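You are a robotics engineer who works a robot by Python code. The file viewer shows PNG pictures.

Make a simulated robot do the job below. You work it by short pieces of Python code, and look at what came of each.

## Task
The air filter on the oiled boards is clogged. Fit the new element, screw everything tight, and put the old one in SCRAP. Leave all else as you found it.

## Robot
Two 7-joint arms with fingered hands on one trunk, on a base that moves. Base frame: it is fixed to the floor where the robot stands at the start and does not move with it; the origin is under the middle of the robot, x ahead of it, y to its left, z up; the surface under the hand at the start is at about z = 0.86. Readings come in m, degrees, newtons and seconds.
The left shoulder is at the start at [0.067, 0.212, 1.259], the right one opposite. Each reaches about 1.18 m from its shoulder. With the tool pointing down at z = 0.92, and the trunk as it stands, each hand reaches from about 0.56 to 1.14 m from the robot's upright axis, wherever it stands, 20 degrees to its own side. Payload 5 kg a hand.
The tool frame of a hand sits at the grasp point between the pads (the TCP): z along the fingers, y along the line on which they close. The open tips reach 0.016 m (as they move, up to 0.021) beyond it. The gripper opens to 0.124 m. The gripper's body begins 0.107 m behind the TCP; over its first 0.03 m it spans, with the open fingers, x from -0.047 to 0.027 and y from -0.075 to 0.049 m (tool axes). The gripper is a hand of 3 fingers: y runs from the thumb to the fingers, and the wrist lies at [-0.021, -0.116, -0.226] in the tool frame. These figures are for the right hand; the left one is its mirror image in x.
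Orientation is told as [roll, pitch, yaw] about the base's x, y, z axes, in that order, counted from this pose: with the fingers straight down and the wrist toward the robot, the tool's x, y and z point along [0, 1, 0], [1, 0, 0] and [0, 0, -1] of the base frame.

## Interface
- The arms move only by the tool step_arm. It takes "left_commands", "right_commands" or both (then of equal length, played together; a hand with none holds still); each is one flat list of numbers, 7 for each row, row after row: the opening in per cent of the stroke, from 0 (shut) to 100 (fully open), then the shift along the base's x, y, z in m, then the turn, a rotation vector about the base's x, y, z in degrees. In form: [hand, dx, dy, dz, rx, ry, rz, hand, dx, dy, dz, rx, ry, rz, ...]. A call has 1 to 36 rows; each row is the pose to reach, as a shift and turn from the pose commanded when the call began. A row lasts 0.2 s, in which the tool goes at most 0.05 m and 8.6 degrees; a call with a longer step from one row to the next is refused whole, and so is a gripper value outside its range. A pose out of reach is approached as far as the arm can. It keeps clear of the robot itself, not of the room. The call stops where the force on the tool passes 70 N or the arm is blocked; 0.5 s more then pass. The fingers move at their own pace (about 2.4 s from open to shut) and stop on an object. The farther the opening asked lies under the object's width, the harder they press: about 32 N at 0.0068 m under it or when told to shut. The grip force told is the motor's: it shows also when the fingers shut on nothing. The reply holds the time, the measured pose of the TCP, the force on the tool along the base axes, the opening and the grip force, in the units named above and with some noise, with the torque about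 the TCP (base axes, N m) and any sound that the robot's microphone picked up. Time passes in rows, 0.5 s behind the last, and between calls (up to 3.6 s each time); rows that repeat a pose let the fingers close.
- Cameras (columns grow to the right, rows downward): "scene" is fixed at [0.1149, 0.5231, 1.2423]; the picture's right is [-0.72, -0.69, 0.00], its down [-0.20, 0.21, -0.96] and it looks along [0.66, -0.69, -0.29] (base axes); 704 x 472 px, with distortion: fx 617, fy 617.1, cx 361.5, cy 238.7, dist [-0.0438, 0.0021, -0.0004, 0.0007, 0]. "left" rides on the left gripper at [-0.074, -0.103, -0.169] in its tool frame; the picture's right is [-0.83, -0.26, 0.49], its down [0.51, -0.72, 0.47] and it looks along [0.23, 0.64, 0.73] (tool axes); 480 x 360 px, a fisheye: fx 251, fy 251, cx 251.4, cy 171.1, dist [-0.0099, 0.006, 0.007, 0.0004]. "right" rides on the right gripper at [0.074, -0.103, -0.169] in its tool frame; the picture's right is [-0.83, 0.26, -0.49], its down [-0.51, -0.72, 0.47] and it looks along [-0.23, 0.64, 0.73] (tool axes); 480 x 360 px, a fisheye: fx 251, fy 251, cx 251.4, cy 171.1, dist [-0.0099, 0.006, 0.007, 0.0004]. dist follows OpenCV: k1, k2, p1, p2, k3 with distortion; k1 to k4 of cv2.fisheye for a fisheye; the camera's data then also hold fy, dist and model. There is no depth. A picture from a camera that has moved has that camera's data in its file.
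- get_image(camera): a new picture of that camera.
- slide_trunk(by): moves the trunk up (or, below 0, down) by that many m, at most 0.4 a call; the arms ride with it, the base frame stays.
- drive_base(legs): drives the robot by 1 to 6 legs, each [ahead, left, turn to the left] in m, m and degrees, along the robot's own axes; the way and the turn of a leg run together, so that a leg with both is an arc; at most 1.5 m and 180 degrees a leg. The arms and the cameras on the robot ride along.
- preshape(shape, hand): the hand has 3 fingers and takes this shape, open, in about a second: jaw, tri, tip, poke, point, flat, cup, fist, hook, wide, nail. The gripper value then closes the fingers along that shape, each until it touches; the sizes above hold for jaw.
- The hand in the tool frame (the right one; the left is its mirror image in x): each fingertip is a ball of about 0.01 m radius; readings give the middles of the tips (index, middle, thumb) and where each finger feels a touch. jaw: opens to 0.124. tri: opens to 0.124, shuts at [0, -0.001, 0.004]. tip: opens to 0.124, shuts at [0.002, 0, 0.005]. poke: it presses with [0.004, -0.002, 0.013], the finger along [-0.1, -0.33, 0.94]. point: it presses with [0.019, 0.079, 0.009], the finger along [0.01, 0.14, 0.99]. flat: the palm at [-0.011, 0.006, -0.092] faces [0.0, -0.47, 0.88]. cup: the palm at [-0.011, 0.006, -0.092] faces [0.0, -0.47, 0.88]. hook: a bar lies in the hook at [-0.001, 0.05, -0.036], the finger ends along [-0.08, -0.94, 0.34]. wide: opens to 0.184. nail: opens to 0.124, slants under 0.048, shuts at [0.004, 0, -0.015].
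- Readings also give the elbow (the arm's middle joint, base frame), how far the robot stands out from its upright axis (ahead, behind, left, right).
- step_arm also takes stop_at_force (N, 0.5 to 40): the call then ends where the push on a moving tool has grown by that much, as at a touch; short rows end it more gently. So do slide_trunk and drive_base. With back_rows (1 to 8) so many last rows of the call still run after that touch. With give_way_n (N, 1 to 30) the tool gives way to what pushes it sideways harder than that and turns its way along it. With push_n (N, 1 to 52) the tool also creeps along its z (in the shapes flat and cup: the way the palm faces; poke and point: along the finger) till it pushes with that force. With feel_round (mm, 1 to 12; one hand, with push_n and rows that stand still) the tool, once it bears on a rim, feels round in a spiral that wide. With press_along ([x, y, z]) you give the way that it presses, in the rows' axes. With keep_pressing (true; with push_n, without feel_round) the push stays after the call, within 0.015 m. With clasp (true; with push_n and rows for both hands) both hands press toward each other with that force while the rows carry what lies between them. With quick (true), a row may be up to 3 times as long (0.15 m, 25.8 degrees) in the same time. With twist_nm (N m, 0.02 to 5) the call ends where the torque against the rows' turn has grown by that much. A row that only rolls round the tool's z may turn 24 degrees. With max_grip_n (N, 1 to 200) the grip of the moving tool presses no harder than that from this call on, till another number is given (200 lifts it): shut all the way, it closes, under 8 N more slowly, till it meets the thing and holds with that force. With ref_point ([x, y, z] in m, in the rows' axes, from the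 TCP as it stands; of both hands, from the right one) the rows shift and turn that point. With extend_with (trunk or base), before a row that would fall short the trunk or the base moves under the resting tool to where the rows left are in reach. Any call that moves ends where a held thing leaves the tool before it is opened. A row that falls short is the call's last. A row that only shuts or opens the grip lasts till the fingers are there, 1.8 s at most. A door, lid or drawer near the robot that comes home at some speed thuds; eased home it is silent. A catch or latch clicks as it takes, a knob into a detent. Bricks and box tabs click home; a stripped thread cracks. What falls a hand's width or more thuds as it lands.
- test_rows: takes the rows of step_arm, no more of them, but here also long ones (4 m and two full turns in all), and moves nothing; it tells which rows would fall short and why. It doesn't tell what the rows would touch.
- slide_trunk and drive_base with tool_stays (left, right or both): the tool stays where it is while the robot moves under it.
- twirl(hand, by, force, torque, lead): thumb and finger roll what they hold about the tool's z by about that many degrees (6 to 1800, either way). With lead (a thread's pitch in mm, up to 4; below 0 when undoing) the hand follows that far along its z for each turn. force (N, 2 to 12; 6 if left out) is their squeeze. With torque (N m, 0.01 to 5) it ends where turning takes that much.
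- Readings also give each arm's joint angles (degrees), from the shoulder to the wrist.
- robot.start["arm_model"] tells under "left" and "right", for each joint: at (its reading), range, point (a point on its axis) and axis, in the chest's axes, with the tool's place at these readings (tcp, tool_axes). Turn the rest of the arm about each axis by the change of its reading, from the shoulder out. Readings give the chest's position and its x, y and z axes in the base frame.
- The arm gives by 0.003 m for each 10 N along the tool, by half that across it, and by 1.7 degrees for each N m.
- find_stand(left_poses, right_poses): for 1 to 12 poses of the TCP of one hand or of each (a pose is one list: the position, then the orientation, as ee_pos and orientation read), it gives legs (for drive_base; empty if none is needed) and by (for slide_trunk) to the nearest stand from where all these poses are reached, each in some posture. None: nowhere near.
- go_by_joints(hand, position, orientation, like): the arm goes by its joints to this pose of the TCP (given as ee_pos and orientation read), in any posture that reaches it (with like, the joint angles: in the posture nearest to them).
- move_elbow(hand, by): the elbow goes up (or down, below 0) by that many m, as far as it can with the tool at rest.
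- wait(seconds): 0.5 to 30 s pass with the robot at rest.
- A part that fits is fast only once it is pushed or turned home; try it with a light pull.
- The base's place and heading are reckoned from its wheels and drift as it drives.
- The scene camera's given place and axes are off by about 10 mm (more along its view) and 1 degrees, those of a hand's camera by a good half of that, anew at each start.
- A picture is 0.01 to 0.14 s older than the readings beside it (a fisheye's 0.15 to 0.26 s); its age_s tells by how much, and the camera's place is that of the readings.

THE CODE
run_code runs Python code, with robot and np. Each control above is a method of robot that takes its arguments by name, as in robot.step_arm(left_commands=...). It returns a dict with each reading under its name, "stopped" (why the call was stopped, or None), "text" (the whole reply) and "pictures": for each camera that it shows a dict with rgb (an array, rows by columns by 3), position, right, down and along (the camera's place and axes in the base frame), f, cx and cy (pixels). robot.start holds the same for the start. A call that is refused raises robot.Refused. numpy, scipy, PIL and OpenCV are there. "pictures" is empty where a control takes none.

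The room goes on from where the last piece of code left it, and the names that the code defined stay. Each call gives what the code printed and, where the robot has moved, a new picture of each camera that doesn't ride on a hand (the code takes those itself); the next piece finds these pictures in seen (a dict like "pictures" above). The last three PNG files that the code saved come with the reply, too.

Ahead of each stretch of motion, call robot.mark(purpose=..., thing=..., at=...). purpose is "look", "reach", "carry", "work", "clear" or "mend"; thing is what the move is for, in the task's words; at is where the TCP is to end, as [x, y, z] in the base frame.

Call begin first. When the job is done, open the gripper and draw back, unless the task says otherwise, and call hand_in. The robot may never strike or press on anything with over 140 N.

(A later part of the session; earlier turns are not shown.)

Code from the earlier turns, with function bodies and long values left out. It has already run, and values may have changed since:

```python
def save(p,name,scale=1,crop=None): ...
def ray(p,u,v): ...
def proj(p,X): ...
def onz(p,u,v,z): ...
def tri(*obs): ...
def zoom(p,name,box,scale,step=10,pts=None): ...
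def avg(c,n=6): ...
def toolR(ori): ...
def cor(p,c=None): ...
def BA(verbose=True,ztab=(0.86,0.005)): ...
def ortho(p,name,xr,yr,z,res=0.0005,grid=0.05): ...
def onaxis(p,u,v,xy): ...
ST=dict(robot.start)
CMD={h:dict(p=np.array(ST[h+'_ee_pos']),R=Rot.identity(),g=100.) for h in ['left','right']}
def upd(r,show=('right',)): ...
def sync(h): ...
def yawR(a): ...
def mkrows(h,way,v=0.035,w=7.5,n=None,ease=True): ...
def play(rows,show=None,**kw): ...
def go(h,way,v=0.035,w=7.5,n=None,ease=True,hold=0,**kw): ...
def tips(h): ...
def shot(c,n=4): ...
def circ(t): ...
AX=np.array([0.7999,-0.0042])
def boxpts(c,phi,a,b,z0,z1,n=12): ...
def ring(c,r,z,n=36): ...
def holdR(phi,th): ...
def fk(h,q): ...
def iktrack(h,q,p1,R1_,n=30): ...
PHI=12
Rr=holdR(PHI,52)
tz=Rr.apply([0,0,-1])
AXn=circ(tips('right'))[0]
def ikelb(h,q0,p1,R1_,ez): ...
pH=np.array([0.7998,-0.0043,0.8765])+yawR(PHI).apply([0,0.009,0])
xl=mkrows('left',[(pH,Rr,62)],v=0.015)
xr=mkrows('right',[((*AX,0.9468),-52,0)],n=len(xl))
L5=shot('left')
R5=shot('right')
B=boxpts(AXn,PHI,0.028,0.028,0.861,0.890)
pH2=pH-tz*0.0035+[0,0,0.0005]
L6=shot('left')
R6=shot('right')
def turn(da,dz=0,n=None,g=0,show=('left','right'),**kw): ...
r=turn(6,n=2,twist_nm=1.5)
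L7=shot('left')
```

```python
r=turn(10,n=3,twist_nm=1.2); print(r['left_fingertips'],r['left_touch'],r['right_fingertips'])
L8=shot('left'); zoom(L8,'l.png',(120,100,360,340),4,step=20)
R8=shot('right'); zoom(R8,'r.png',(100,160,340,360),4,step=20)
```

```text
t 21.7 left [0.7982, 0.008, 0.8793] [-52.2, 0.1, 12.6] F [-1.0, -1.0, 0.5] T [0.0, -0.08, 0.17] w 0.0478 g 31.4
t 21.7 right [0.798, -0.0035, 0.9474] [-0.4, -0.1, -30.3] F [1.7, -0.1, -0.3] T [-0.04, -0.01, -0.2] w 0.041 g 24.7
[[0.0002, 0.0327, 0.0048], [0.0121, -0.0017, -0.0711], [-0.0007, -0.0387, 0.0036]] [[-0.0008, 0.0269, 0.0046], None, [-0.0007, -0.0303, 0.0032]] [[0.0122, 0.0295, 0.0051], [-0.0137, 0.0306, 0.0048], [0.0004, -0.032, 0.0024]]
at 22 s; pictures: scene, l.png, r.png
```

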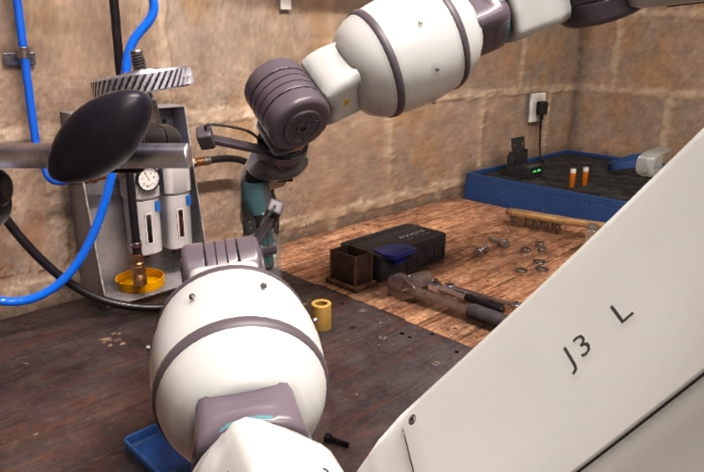

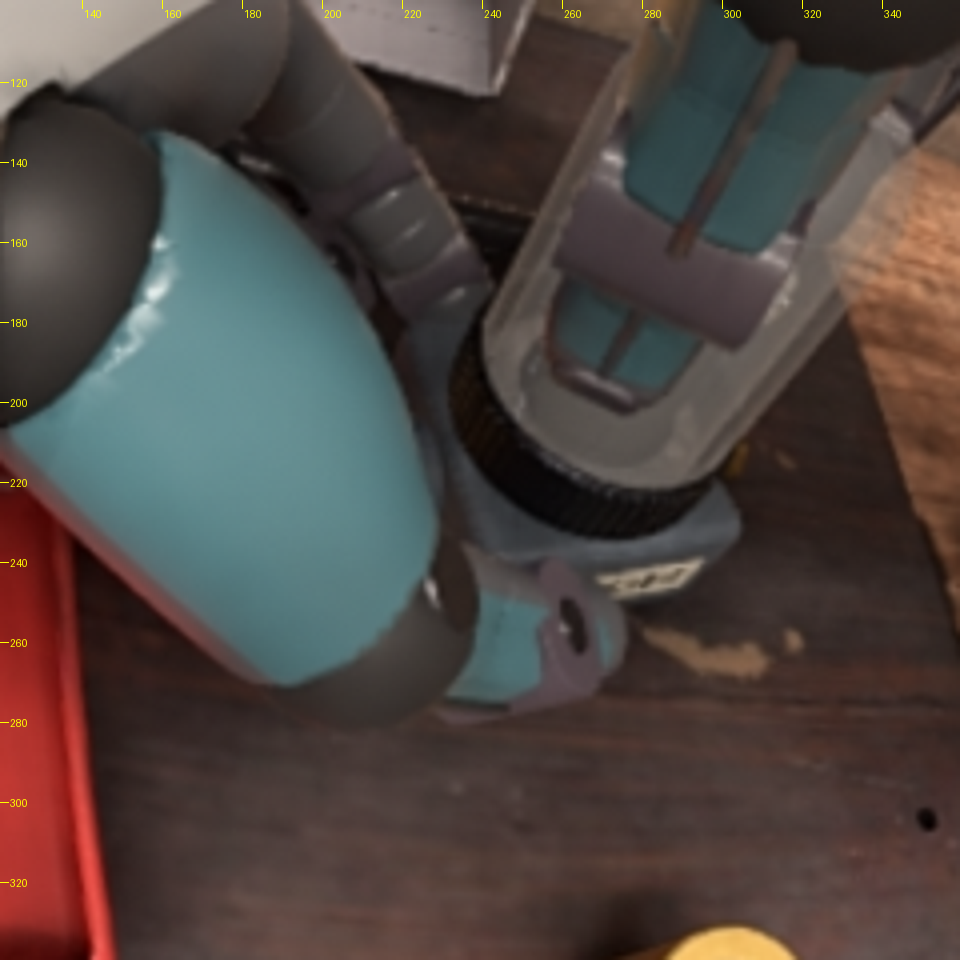

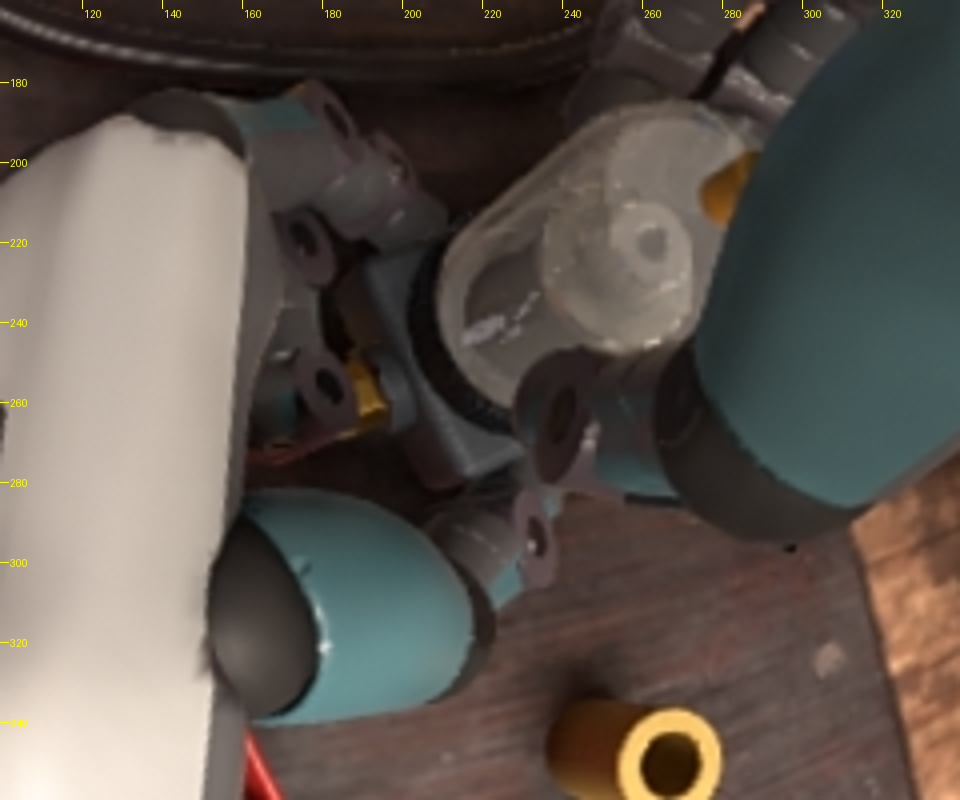

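```python
CMD['right']['p']=np.array([0.7980,-0.0036,0.9475])
r=turn(72,dz=0.0008,hold=2,twist_nm=0.8); print(r['right_mean force'],r['left_mean force'],r['right_fingertips'],circ(tips('right')),r['right_joint angles'])
L9=shot('left'); zoom(L9,'l.png',(200,100,360,280),6,step=20)
R9=shot('right'); zoom(R9,'r.png',(100,160,340,360),4,step=20)
```

```text
t 24.2 left [0.7985, 0.0086, 0.8797] [-52.1, 0.3, 12.3] F [0.9, -0.1, -0.1] T [0.0, 0.14, 0.03] w 0.0478 g 32.2
t 24.2 right [0.7994, -0.0038, 0.9479] [0.1, 0.3, 42.0] F [-1.5, -0.4, -1.1] T [-0.03, 0.02, -0.07] w 0.041 g 24.6
[-3.01, -0.43, -1.69] [2.03, 0.28, 0.51] [[0.0132, 0.0299, 0.0052], [-0.0137, 0.0306, 0.0048], [0.0004, -0.032, 0.0024]] (array([ 0.8005, -0.0042]), np.float64(0.0326)) [101.2, 26.0, -117.3, 80.6, -97.5, 28.5, -159.2]
at 24 s; pictures: scene, l.png, r.png
```

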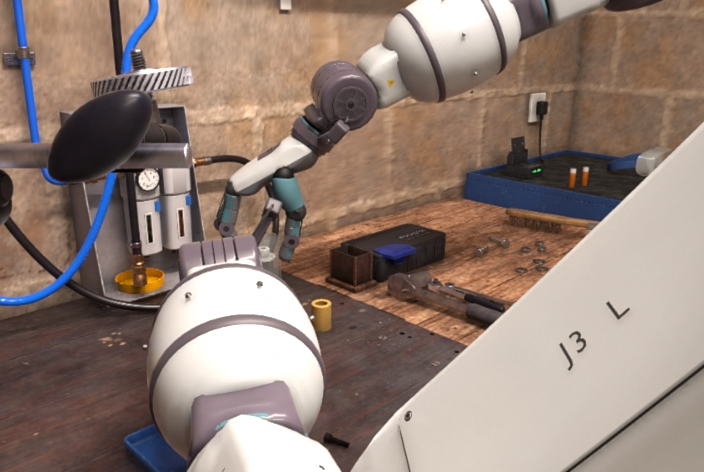

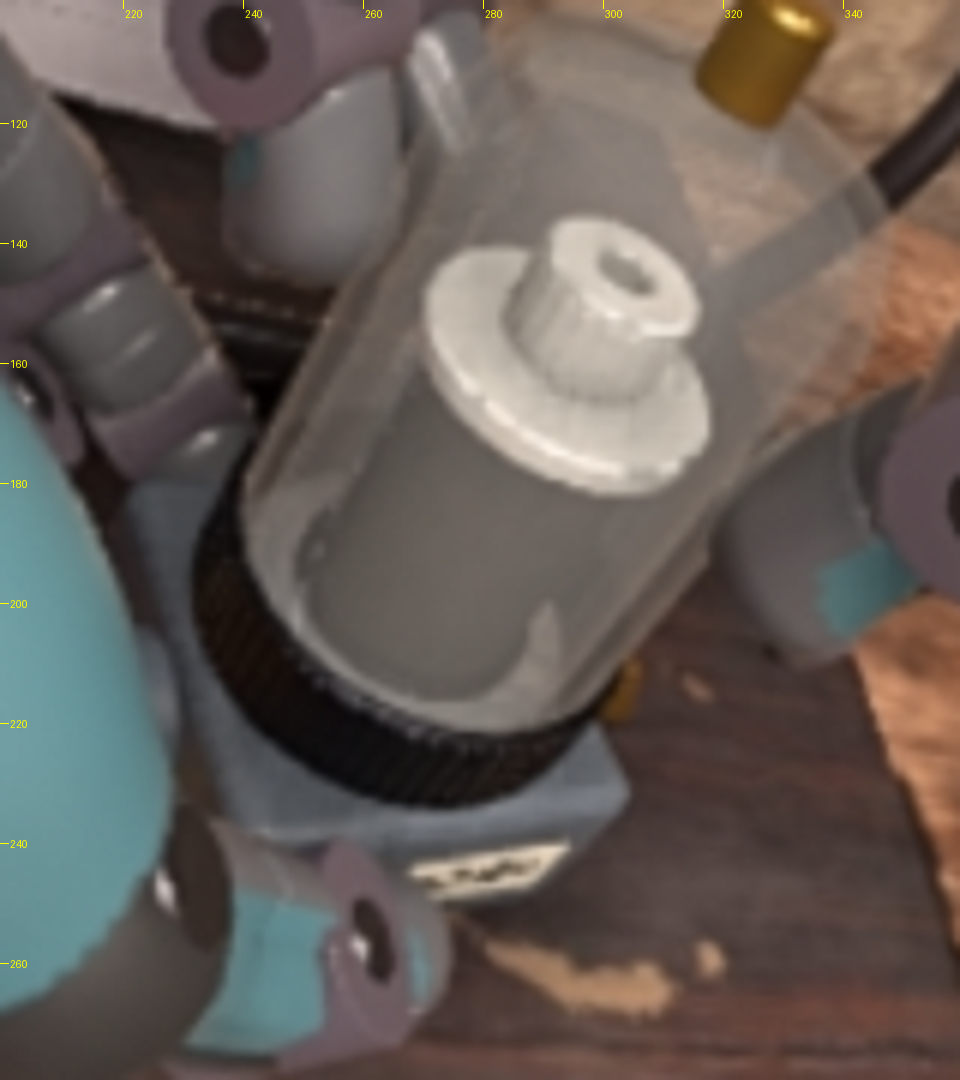

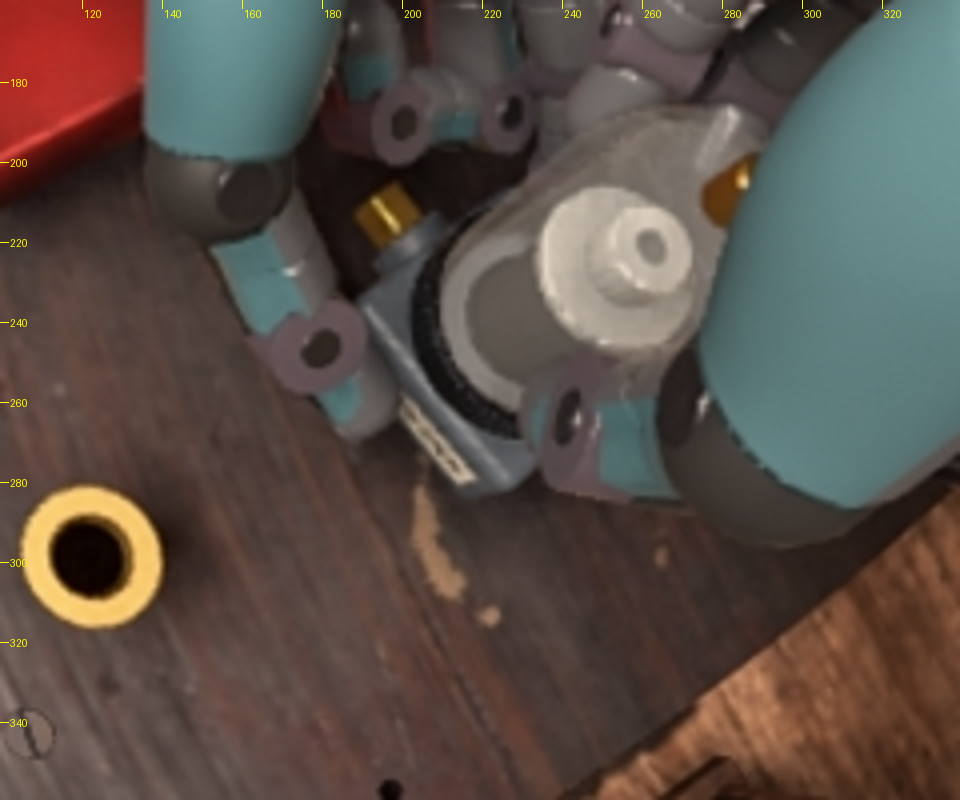

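```python
def yaw(h='right'): return CMD[h]['R'].as_euler('xyz',degrees=True)[2]
def stroke(a0,a1,dz_back,dz,gopen=47,gshut=20,grip=20,**kw):
    y=yaw(); rows=[[gopen,0,0,0,0,0,0]]
    s=np.sign(a0-y)
    rows.append([gopen,0,0,dz_back,0,0,s*7])
    n=int(np.ceil((abs(a0-y)-7)/21))
    for a in np.linspace(s*7,a0-y,n+1)[1:]: rows.append([gopen,0,0,dz_back,0,0,a])
    rows.append(list(rows[-1]))
    rows.append([gshut,0,0,dz_back,0,0,a0-y])
    n=int(np.ceil(abs(a1-a0)/8.4))
    for k in np.linspace(0,1,n+1)[1:]: rows.append([gshut,0,0,dz_back+dz*k,0,0,a0-y+(a1-a0)*k])
    rows+=[list(rows[-1])]*2
    r=play({'right':np.array(rows,float)},show=('left','right'),max_grip_n=grip,**kw)
    print('mean',r.get('right_mean force'),r.get('left_mean force'),[ (k,v) for k,v in r.items() if 'sound' in k or 'hear' in k])
    return r
CMD['right']['p']=np.array([0.7985,-0.0038,0.9483])
r=stroke(-70,42,-0.0003,0.002)
La=shot('left'); zoom(La,'l.png',(200,100,360,280),6,step=20)
```

```text
t 31.7 left [0.7982, 0.0086, 0.88] [-52.2, 0.2, 12.2] F [0.3, 1.9, 0.7] T [-0.08, 0.11, 0.03] w 0.0476 g 31.9
t 31.7 right [0.8002, -0.0034, 0.9515] [0.1, 0.0, 42.1] F [-0.6, -1.9, 0.4] T [-0.01, 0.01, -0.05] w 0.0404 g 20.1
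mean [-0.75, -0.61, -0.4] [1.31, 1.04, 0.6] []
at 32 s; pictures: scene, l.png
```

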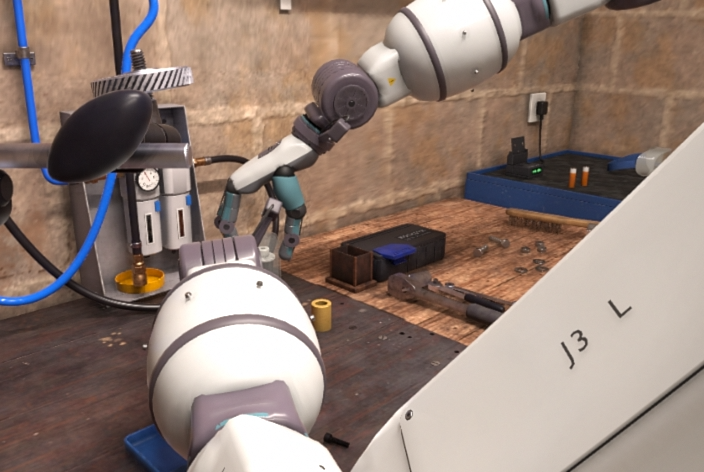

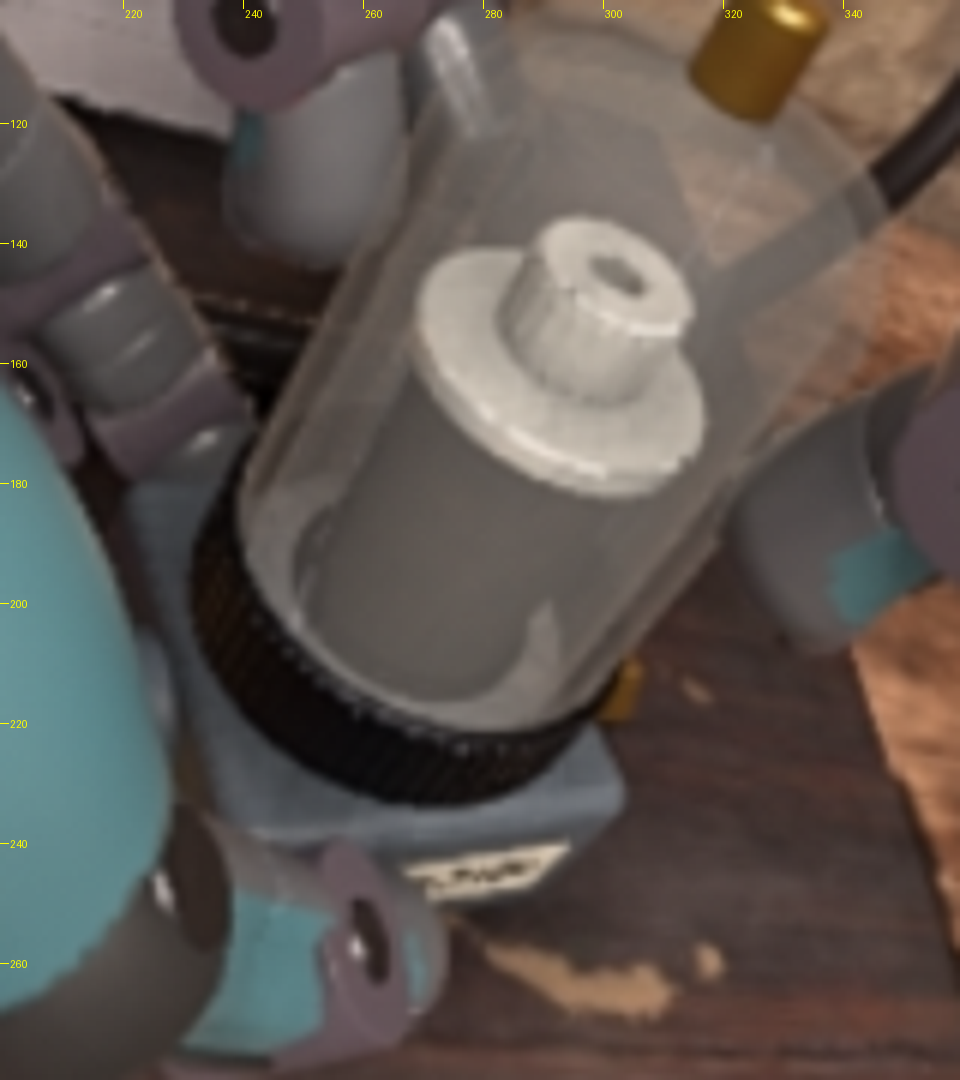

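```python
def nudge(h,d,hold=3,show=('left','right'),**kw):
    g=CMD[h]['g']; x=np.array([[g,*d,0,0,0]]*(1+hold),float)
    r=play({h:x},show=show,**kw); print('mean',r.get('right_mean force'),r.get('left_mean force')); return r
CMD['right']['p']=np.array([0.7995,-0.0036,0.9515])
r=nudge('right',[0,0,0.002],hold=2)
Lb=shot('left'); zoom(Lb,'l.png',(200,90,360,270),6,step=20)
```

```text
t 32.4 left [0.7983, 0.0084, 0.8801] [-52.2, 0.2, 12.2] F [1.2, 0.3, 1.1] T [-0.01, 0.05, 0.03] w 0.0476 g 32.2
t 32.4 right [0.7989, -0.0026, 0.9521] [0.1, 0.0, 42.1] F [-1.4, 0.0, -3.9] T [-0.02, 0.0, -0.06] w 0.0396 g 20.0
mean [-0.92, -0.78, -3.14] [1.02, 0.72, 1.35]
at 32 s; pictures: scene, l.png
```

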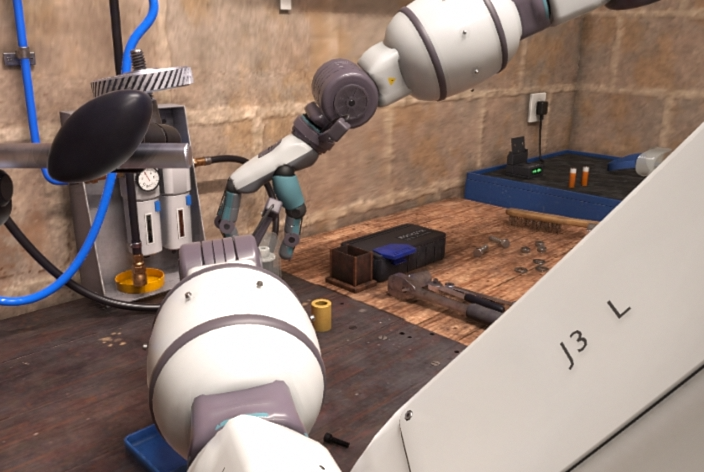

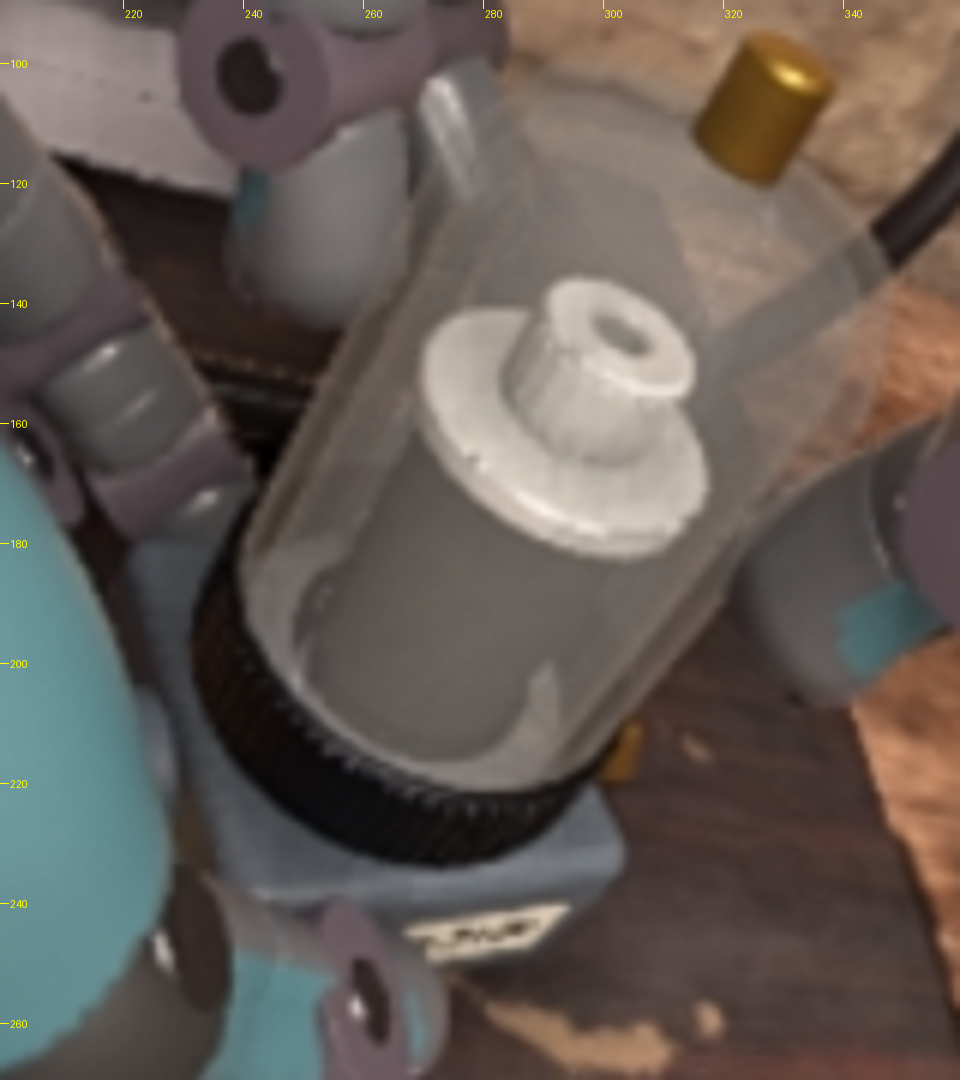

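```python
def zfree(): return ST['right_ee_pos'][2]-ST['right_mean force'][2]*0.0003
TOT=202
for k in range(2):
    r=stroke(-70,42,0.9490+0.0007*k-zfree(),0.004); TOT+=112
    print(TOT,circ(tips('right')))
    if r['stopped'] or r['right_mean force'][2]>-1.5: break
Lb=shot('left'); zoom(Lb,'l.png',(200,90,360,270),6,step=20)
```

```text
t 40.8 left [0.7981, 0.0085, 0.88] [-52.2, 0.1, 12.2] F [0.3, 0.6, 0.5] T [-0.07, 0.0, 0.0] w 0.047 g 32.3
t 40.8 right [0.7998, -0.0024, 0.9507] [0.1, 0.2, 42.0] F [0.8, -1.3, -5.3] T [-0.03, -0.03, 0.02] w 0.0402 g 20.4
mean [-0.55, -0.04, -5.43] [-0.03, 0.52, 1.26] []
314 (array([ 0.7999, -0.0029]), np.float64(0.0331))
t 49.3 left [0.798, 0.0086, 0.88] [-52.1, -0.1, 12.2] F [-1.0, 0.4, 2.4] T [-0.02, -0.08, 0.02] w 0.0468 g 31.7
t 49.3 right [0.7989, -0.0034, 0.9515] [0.1, 0.1, 42.0] F [1.1, -0.6, -3.9] T [-0.01, 0.0, -0.03] w 0.0417 g 19.8
mean [1.38, 0.4, -4.31] [-1.19, 0.32, 1.76] []
426 (array([ 0.7986, -0.0038]), np.float64(0.0325))
at 49 s; pictures: scene, l.png
```

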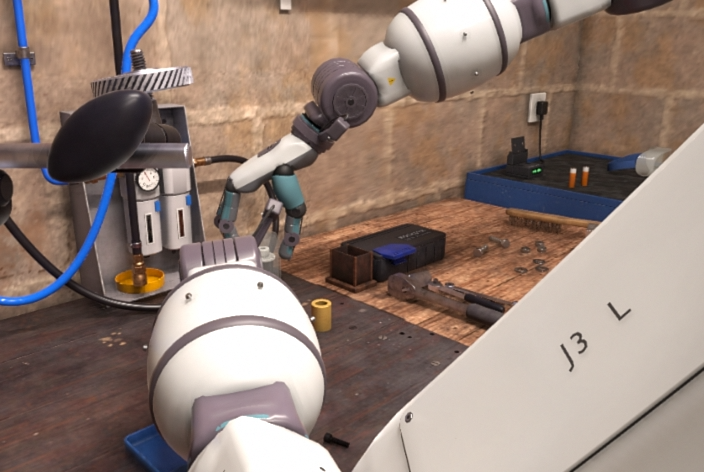

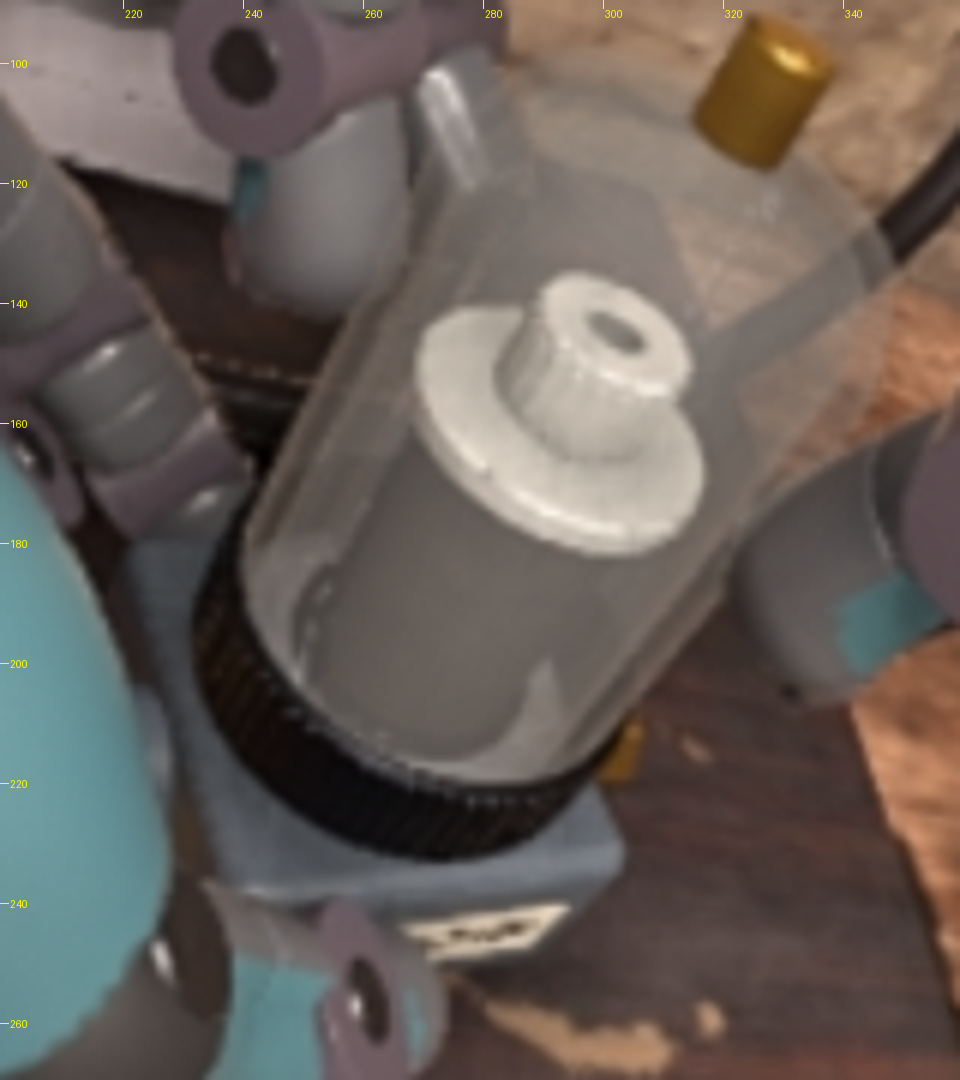

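```python
for k in range(3):
    r=stroke(-70,42,0.9508+0.0009*k-zfree(),0.0038); TOT+=112
    print(TOT,circ(tips('right')))
    if r['stopped'] or r['right_mean force'][2]>-1.5: break
Lb=shot('left'); zoom(Lb,'l.png',(200,80,360,260),6,step=20)
```

```text
t 57.0 left [0.7984, 0.0086, 0.8801] [-52.1, -0.1, 12.2] F [0.1, 0.6, 0.4] T [0.05, -0.06, 0.03] w 0.0468 g 32.1
t 57.0 right [0.7993, -0.0037, 0.9552] [-0.1, 0.0, 42.0] F [-0.3, -0.9, -2.6] T [-0.06, 0.08, -0.03] w 0.0411 g 19.7
mean [-0.07, -0.33, -2.34] [-0.37, 0.93, -0.06] []
538 (array([ 0.7992, -0.0047]), np.float64(0.0325))
t 64.5 left [0.799, 0.0091, 0.8792] [-52.1, 0.0, 12.2] F [-0.1, 0.1, 1.2] T [0.0, -0.03, 0.03] w 0.0468 g 32.7
t 64.5 right [0.7991, -0.0036, 0.9547] [0.0, 0.2, 42.3] F [0.7, 0.0, -6.3] T [-0.04, 0.02, -0.04] w 0.0411 g 19.7
mean [-0.45, -0.05, -4.58] [-0.01, 0.17, 1.25] []
650 (array([ 0.7992, -0.0033]), np.float64(0.0329))
t 73.0 left [0.7988, 0.009, 0.8789] [-52.1, -0.1, 12.2] F [-0.6, 0.0, 1.2] T [0.01, -0.05, 0.04] w 0.0468 g 31.7
t 73.0 right [0.7991, -0.0041, 0.9548] [-0.2, 0.1, 41.9] F [0.8, -0.9, -6.4] T [-0.04, 0.02, -0.03] w 0.0412 g 19.9
mean [-0.05, -1.15, -5.75] [-0.49, 1.2, 1.43] []
762 (array([ 0.7989, -0.0035]), np.float64(0.0328))
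at 73 s; pictures: scene, l.png
```

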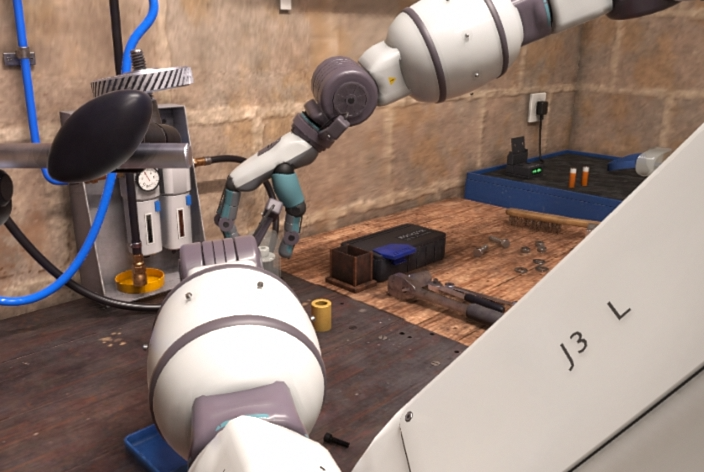

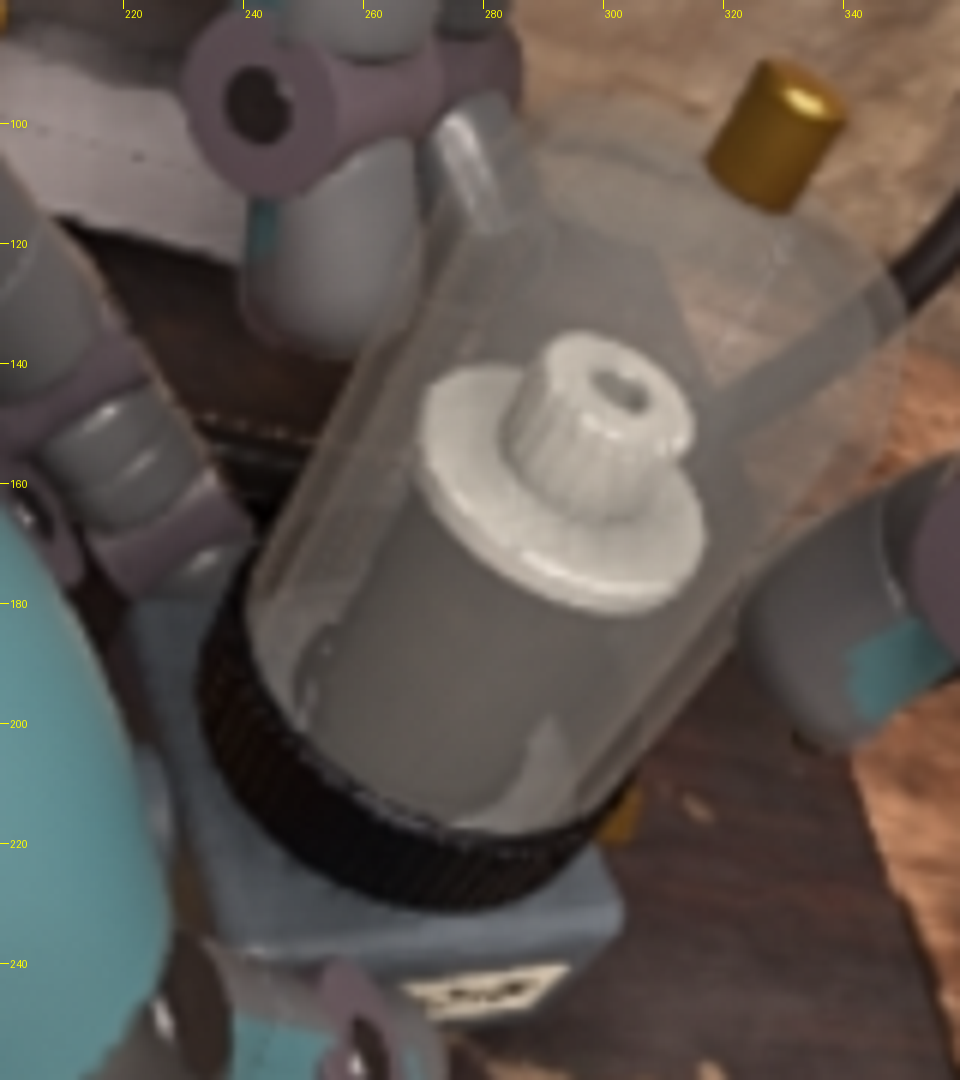

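```python
for k in range(2):
    r=stroke(-70,42,0.9530+0.0008*k-zfree(),0.0035); TOT+=112
    print(TOT,circ(tips('right')))
    if r['stopped'] or r['right_mean force'][2]>-1.5: break
Lb=shot('left'); zoom(Lb,'l.png',(200,80,360,260),6,step=20)
```

```text
t 81.2 left [0.7989, 0.0091, 0.8787] [-52.1, 0.0, 12.2] F [-0.3, 1.7, 0.8] T [0.06, -0.06, 0.07] w 0.0468 g 32.0
t 81.2 right [0.7991, -0.0039, 0.9549] [-0.2, 0.3, 42.1] F [0.1, -1.0, -2.2] T [-0.06, 0.04, -0.04] w 0.0419 g 20.3
mean [-0.64, 0.12, -2.13] [0.0, 0.63, 0.82] []
874 (array([ 0.7985, -0.002 ]), np.float64(0.0327))
t 88.6 left [0.7985, 0.009, 0.8787] [-52.1, 0.0, 12.2] F [0.1, 0.7, 0.1] T [0.01, 0.0, 0.04] w 0.0468 g 32.3
t 88.6 right [0.8, -0.0042, 0.9567] [-0.2, -0.2, 42.0] F [-0.3, -0.3, -5.6] T [-0.06, 0.02, -0.02] w 0.0415 g 20.0
mean [-0.04, -0.05, -3.19] [0.21, 0.69, 0.89] []
986 (array([ 0.8   , -0.0024]), np.float64(0.0325))
at 89 s; pictures: scene, l.png
```

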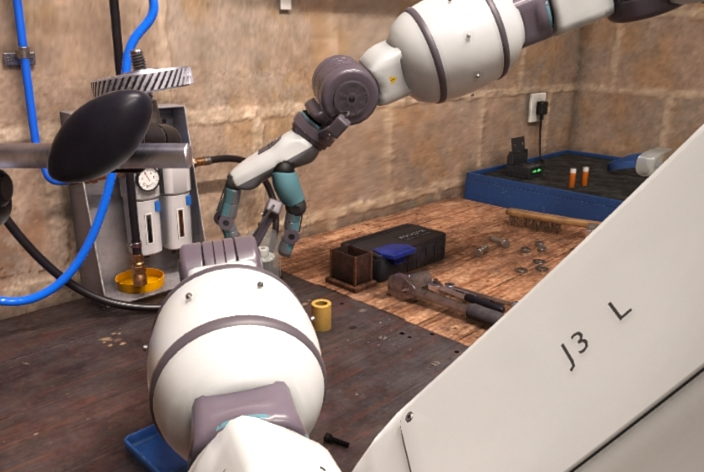

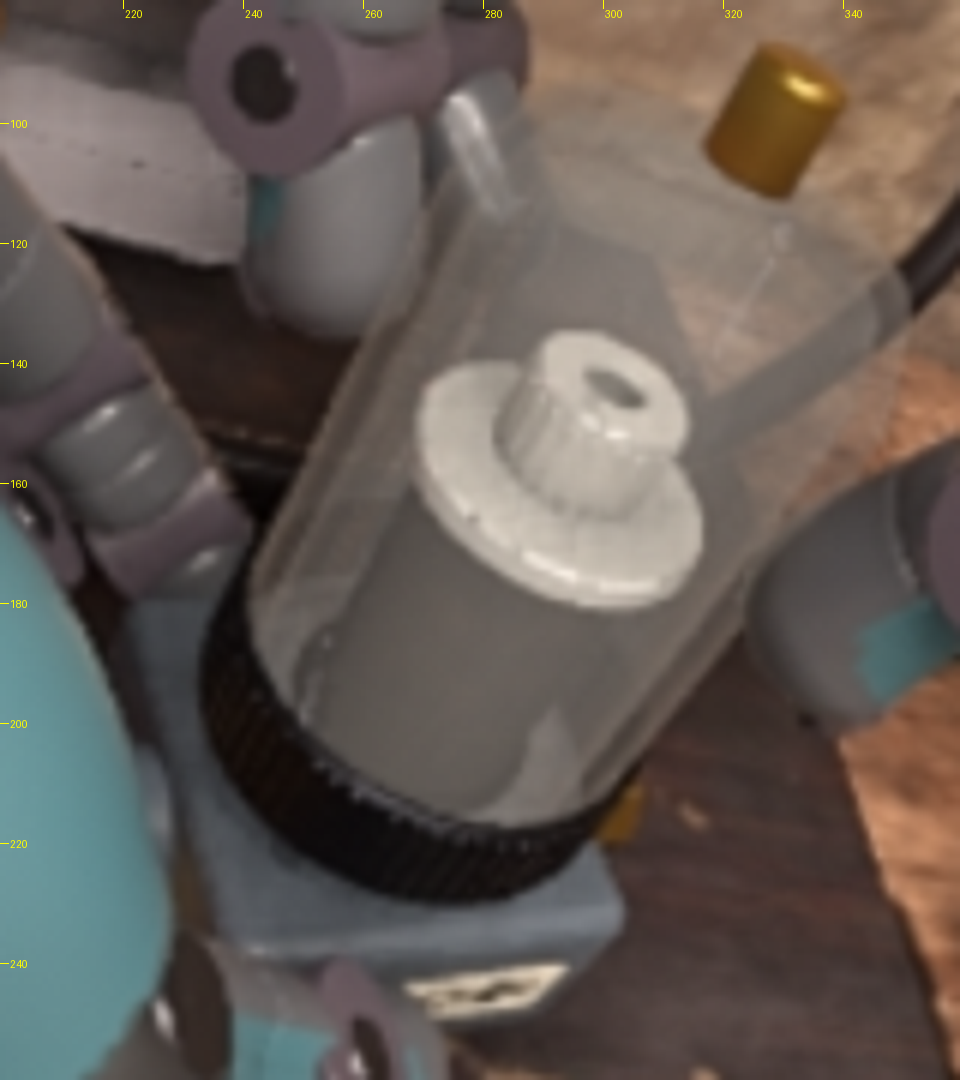

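```python
for k in range(2):
    r=stroke(-70,42,0.9546+0.0008*k-zfree(),0.0038); TOT+=112
    print(TOT,circ(tips('right')))
    if r['stopped'] or r['right_mean force'][2]>-1.5: break
Lb=shot('left'); zoom(Lb,'l.png',(200,80,360,260),6,step=20)
```

```text
t 97.0 left [0.7981, 0.0082, 0.8777] [-52.1, -0.1, 12.2] F [0.7, -0.4, -0.1] T [0.03, -0.05, 0.03] w 0.0468 g 32.3
t 97.0 right [0.7996, -0.0042, 0.9591] [0.0, 0.3, 42.2] F [-0.3, -1.0, -0.7] T [0.04, 0.03, 0.02] w 0.0405 g 20.0
mean [0.06, 0.57, -0.74] [0.1, 0.2, 0.05] []
1098 (array([ 0.7995, -0.0033]), np.float64(0.0329))
at 97 s; pictures: scene, l.png
```

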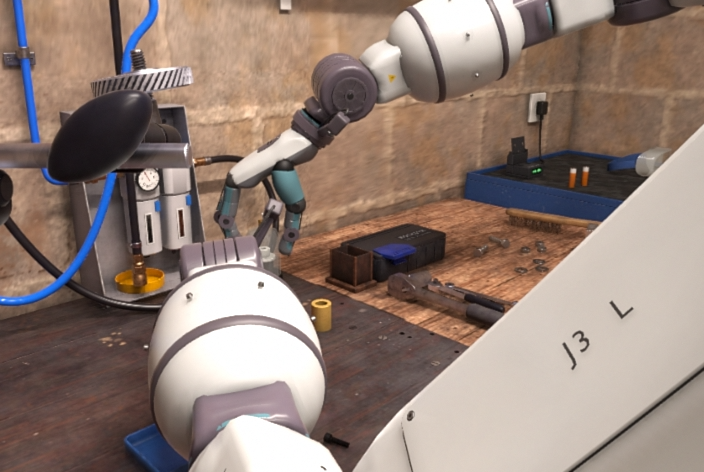

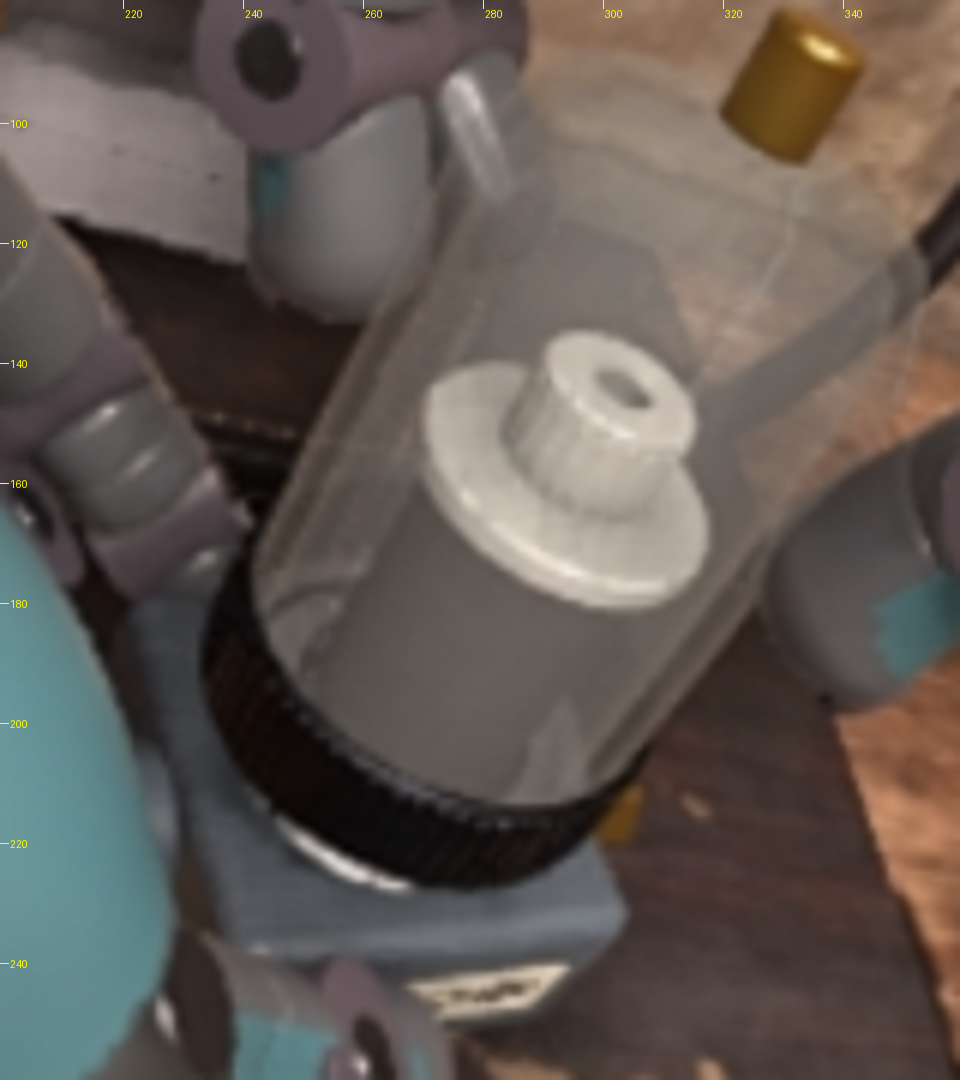

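```python
BOWL_OFF=dict(p=np.array(ST['right_ee_pos']),tips=tips('right'))
sync('right'); CMD['right']['R']=yawR(42)
p=CMD['right']['p'].copy(); BW=np.array([0.62,-0.095])
robot.mark(purpose='carry',thing='air filter bowl (set aside)',at=[*BW,0.917])
print(robot.test_rows(right_commands=[20,0,0,0.07,0,0,0, 20,*(np.array([*BW,0.917])-p).tolist(),0,0,-22])['text'])
r=go('right',[(p+[0,0,0.012],42,20)],n=2,stop_at_force=5,show=('left','right'))
if not r['stopped']:
    r=go('right',[(p+[0,0,0.045],42,20),(p+[0,0,0.072],42,20),((0.76,-0.03,1.04),38,20),((0.64,-0.088,0.99),24,20),((*BW,0.928),20,20)],v=0.028)
    Lc=shot('left');Rc=shot('right'); zoom(Lc,'l.png',(200,100,360,280),6,step=20); save(Rc,'r.png',2)
    print(r['right_elbow'])
```

```text
every row is in reach
right fingertips at the last pose, as now bent (base frame): [[0.645, -0.073, 0.911], [0.652, -0.097, 0.911], [0.59, -0.106, 0.912]]
t 98.0 left [0.7981, 0.0082, 0.8777] [-52.1, 0.0, 12.2] F [0.7, -1.4, 0.0] T [0.05, -0.03, 0.03] w 0.0468 g 31.9
t 98.0 right [0.8002, -0.0048, 0.9701] [0.0, 0.3, 42.2] F [0.7, 0.2, -1.3] T [-0.02, 0.01, 0.01] w 0.0405 g 19.6
t 101.8 right [0.6205, -0.0947, 0.9283] [-0.3, 0.1, 20.4] F [0.7, 0.2, -1.5] T [0.01, -0.02, 0.02] w 0.0405 g 20.3
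[0.367, -0.5354, 1.3229]
at 102 s; pictures: scene, l.png, r.png
```

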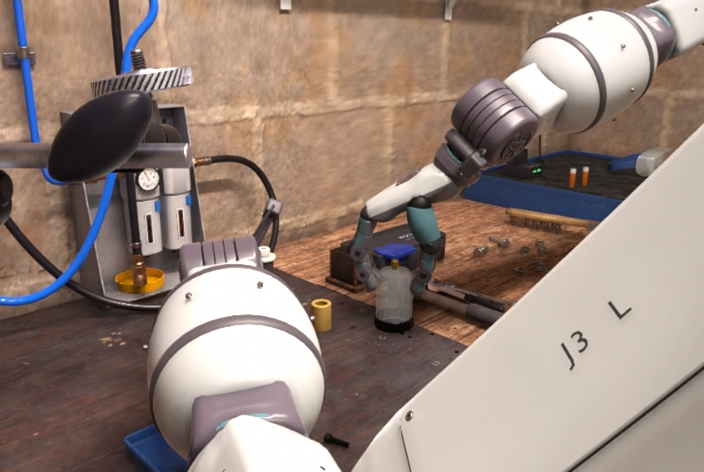

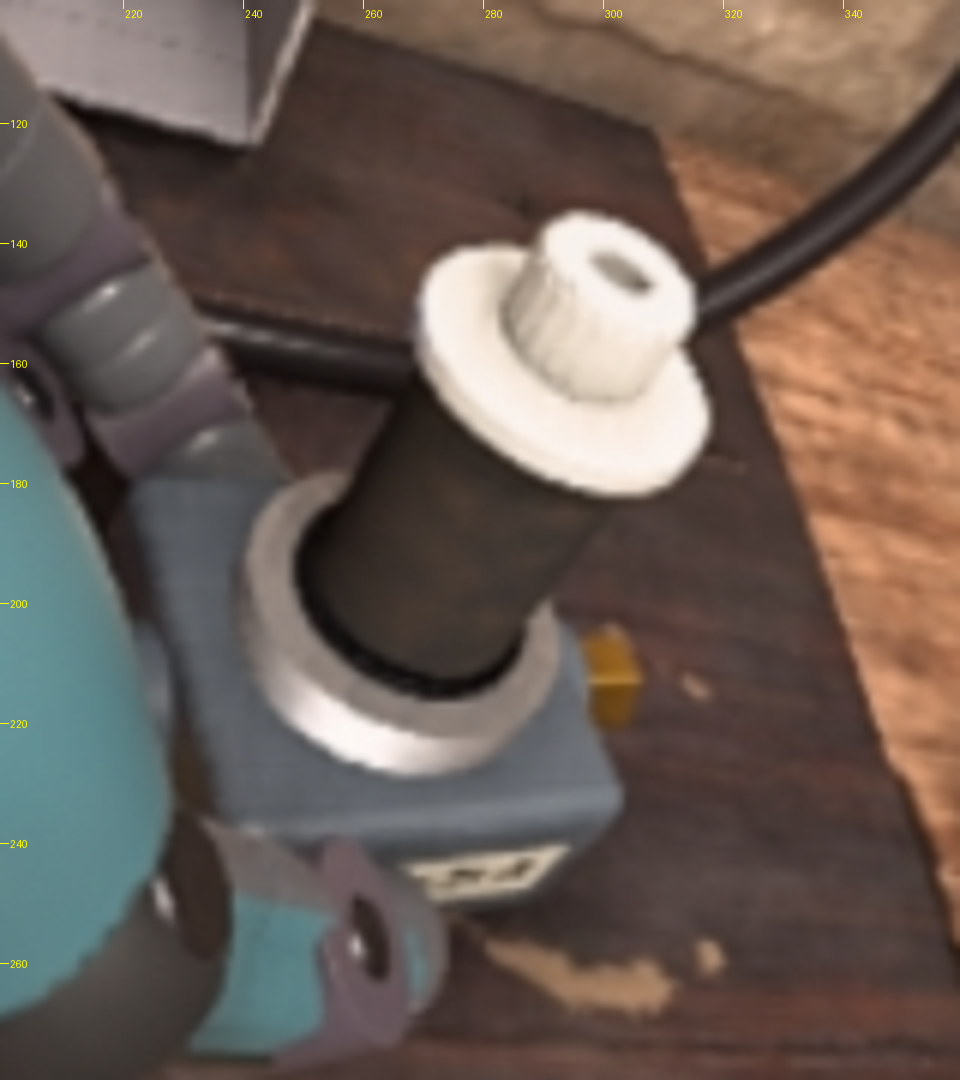

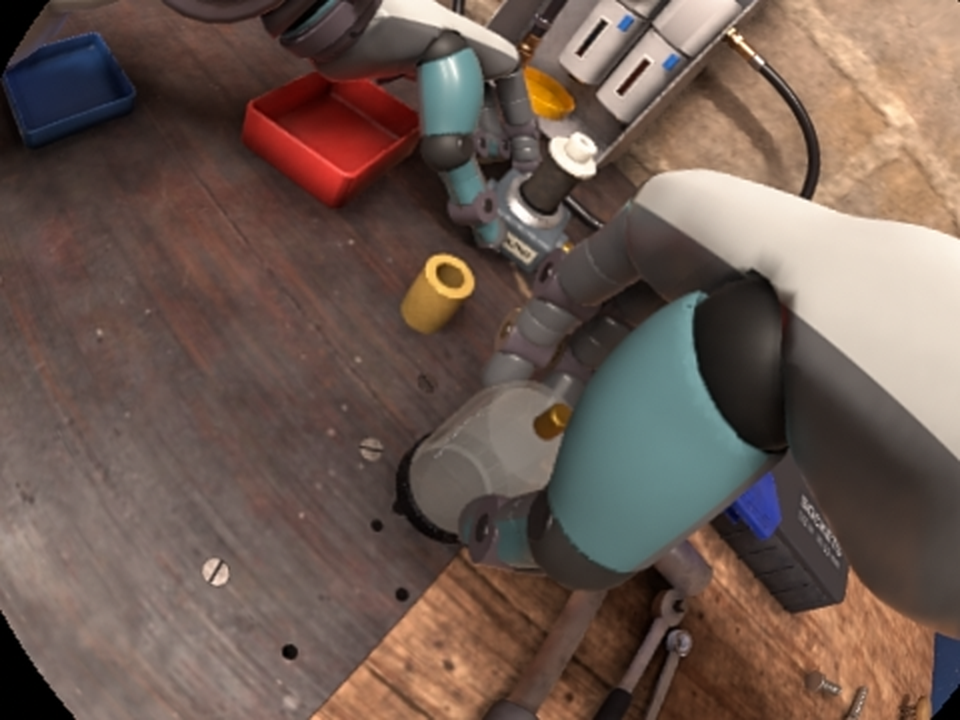

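```python
BW=np.array([0.618,-0.086])
r=go('right',[((*BW,0.922),20,20),((*BW,0.912),20,20)],v=0.003,ease=False,stop_at_force=3)
print(r['text'][:200]); BOWL_DOWN=dict(p=np.array(ST['right_ee_pos']),tips=tips('right'),F=ST['right_ft_force']); print(BOWL_DOWN,circ(tips('right')))
Rd=shot('right'); zoom(Rd,'r.png',(170,30,330,180),6,step=20)
```

```text
STOPPED: stopped in row 2 (right hand): the force on the tool changed by as much as was asked; the commanded pose now lies on the row's line, as far along as the tool got
t 102.8 right [0.6187, -0.0937, 0.9267] [-0.2, 0.0, 20.4] F [0.1, -0.1, 0.4] T [0.04, -0.04, 0.04] w 0.0406 g 20.2
clock: 102.8
left_ee_pos: [0.7981, 0.0084, 0.8778]
left_orientation: [-52.1, 0.0, 12.2]
left_ft_force: [0.6, 0.5, -0.2]
left_torque: [0.0, -0.02, -0.02]
left_gripper_width: 0.0468
left_grasp_force: 32
{'p': array([ 0.6187, -0.0937,  0.9267]), 'tips': array([[ 0.64214066, -0.07123837,  0.921555  ],
       [ 0.6516598 , -0.09597391,  0.92094751],
       [ 0.5886749 , -0.10562871,  0.92250247]]), 'F': [0.1, -0.1, 0.4]} (array([ 0.6192, -0.0943]), np.float64(0.0325))
at 103 s; pictures: scene, r.png
```

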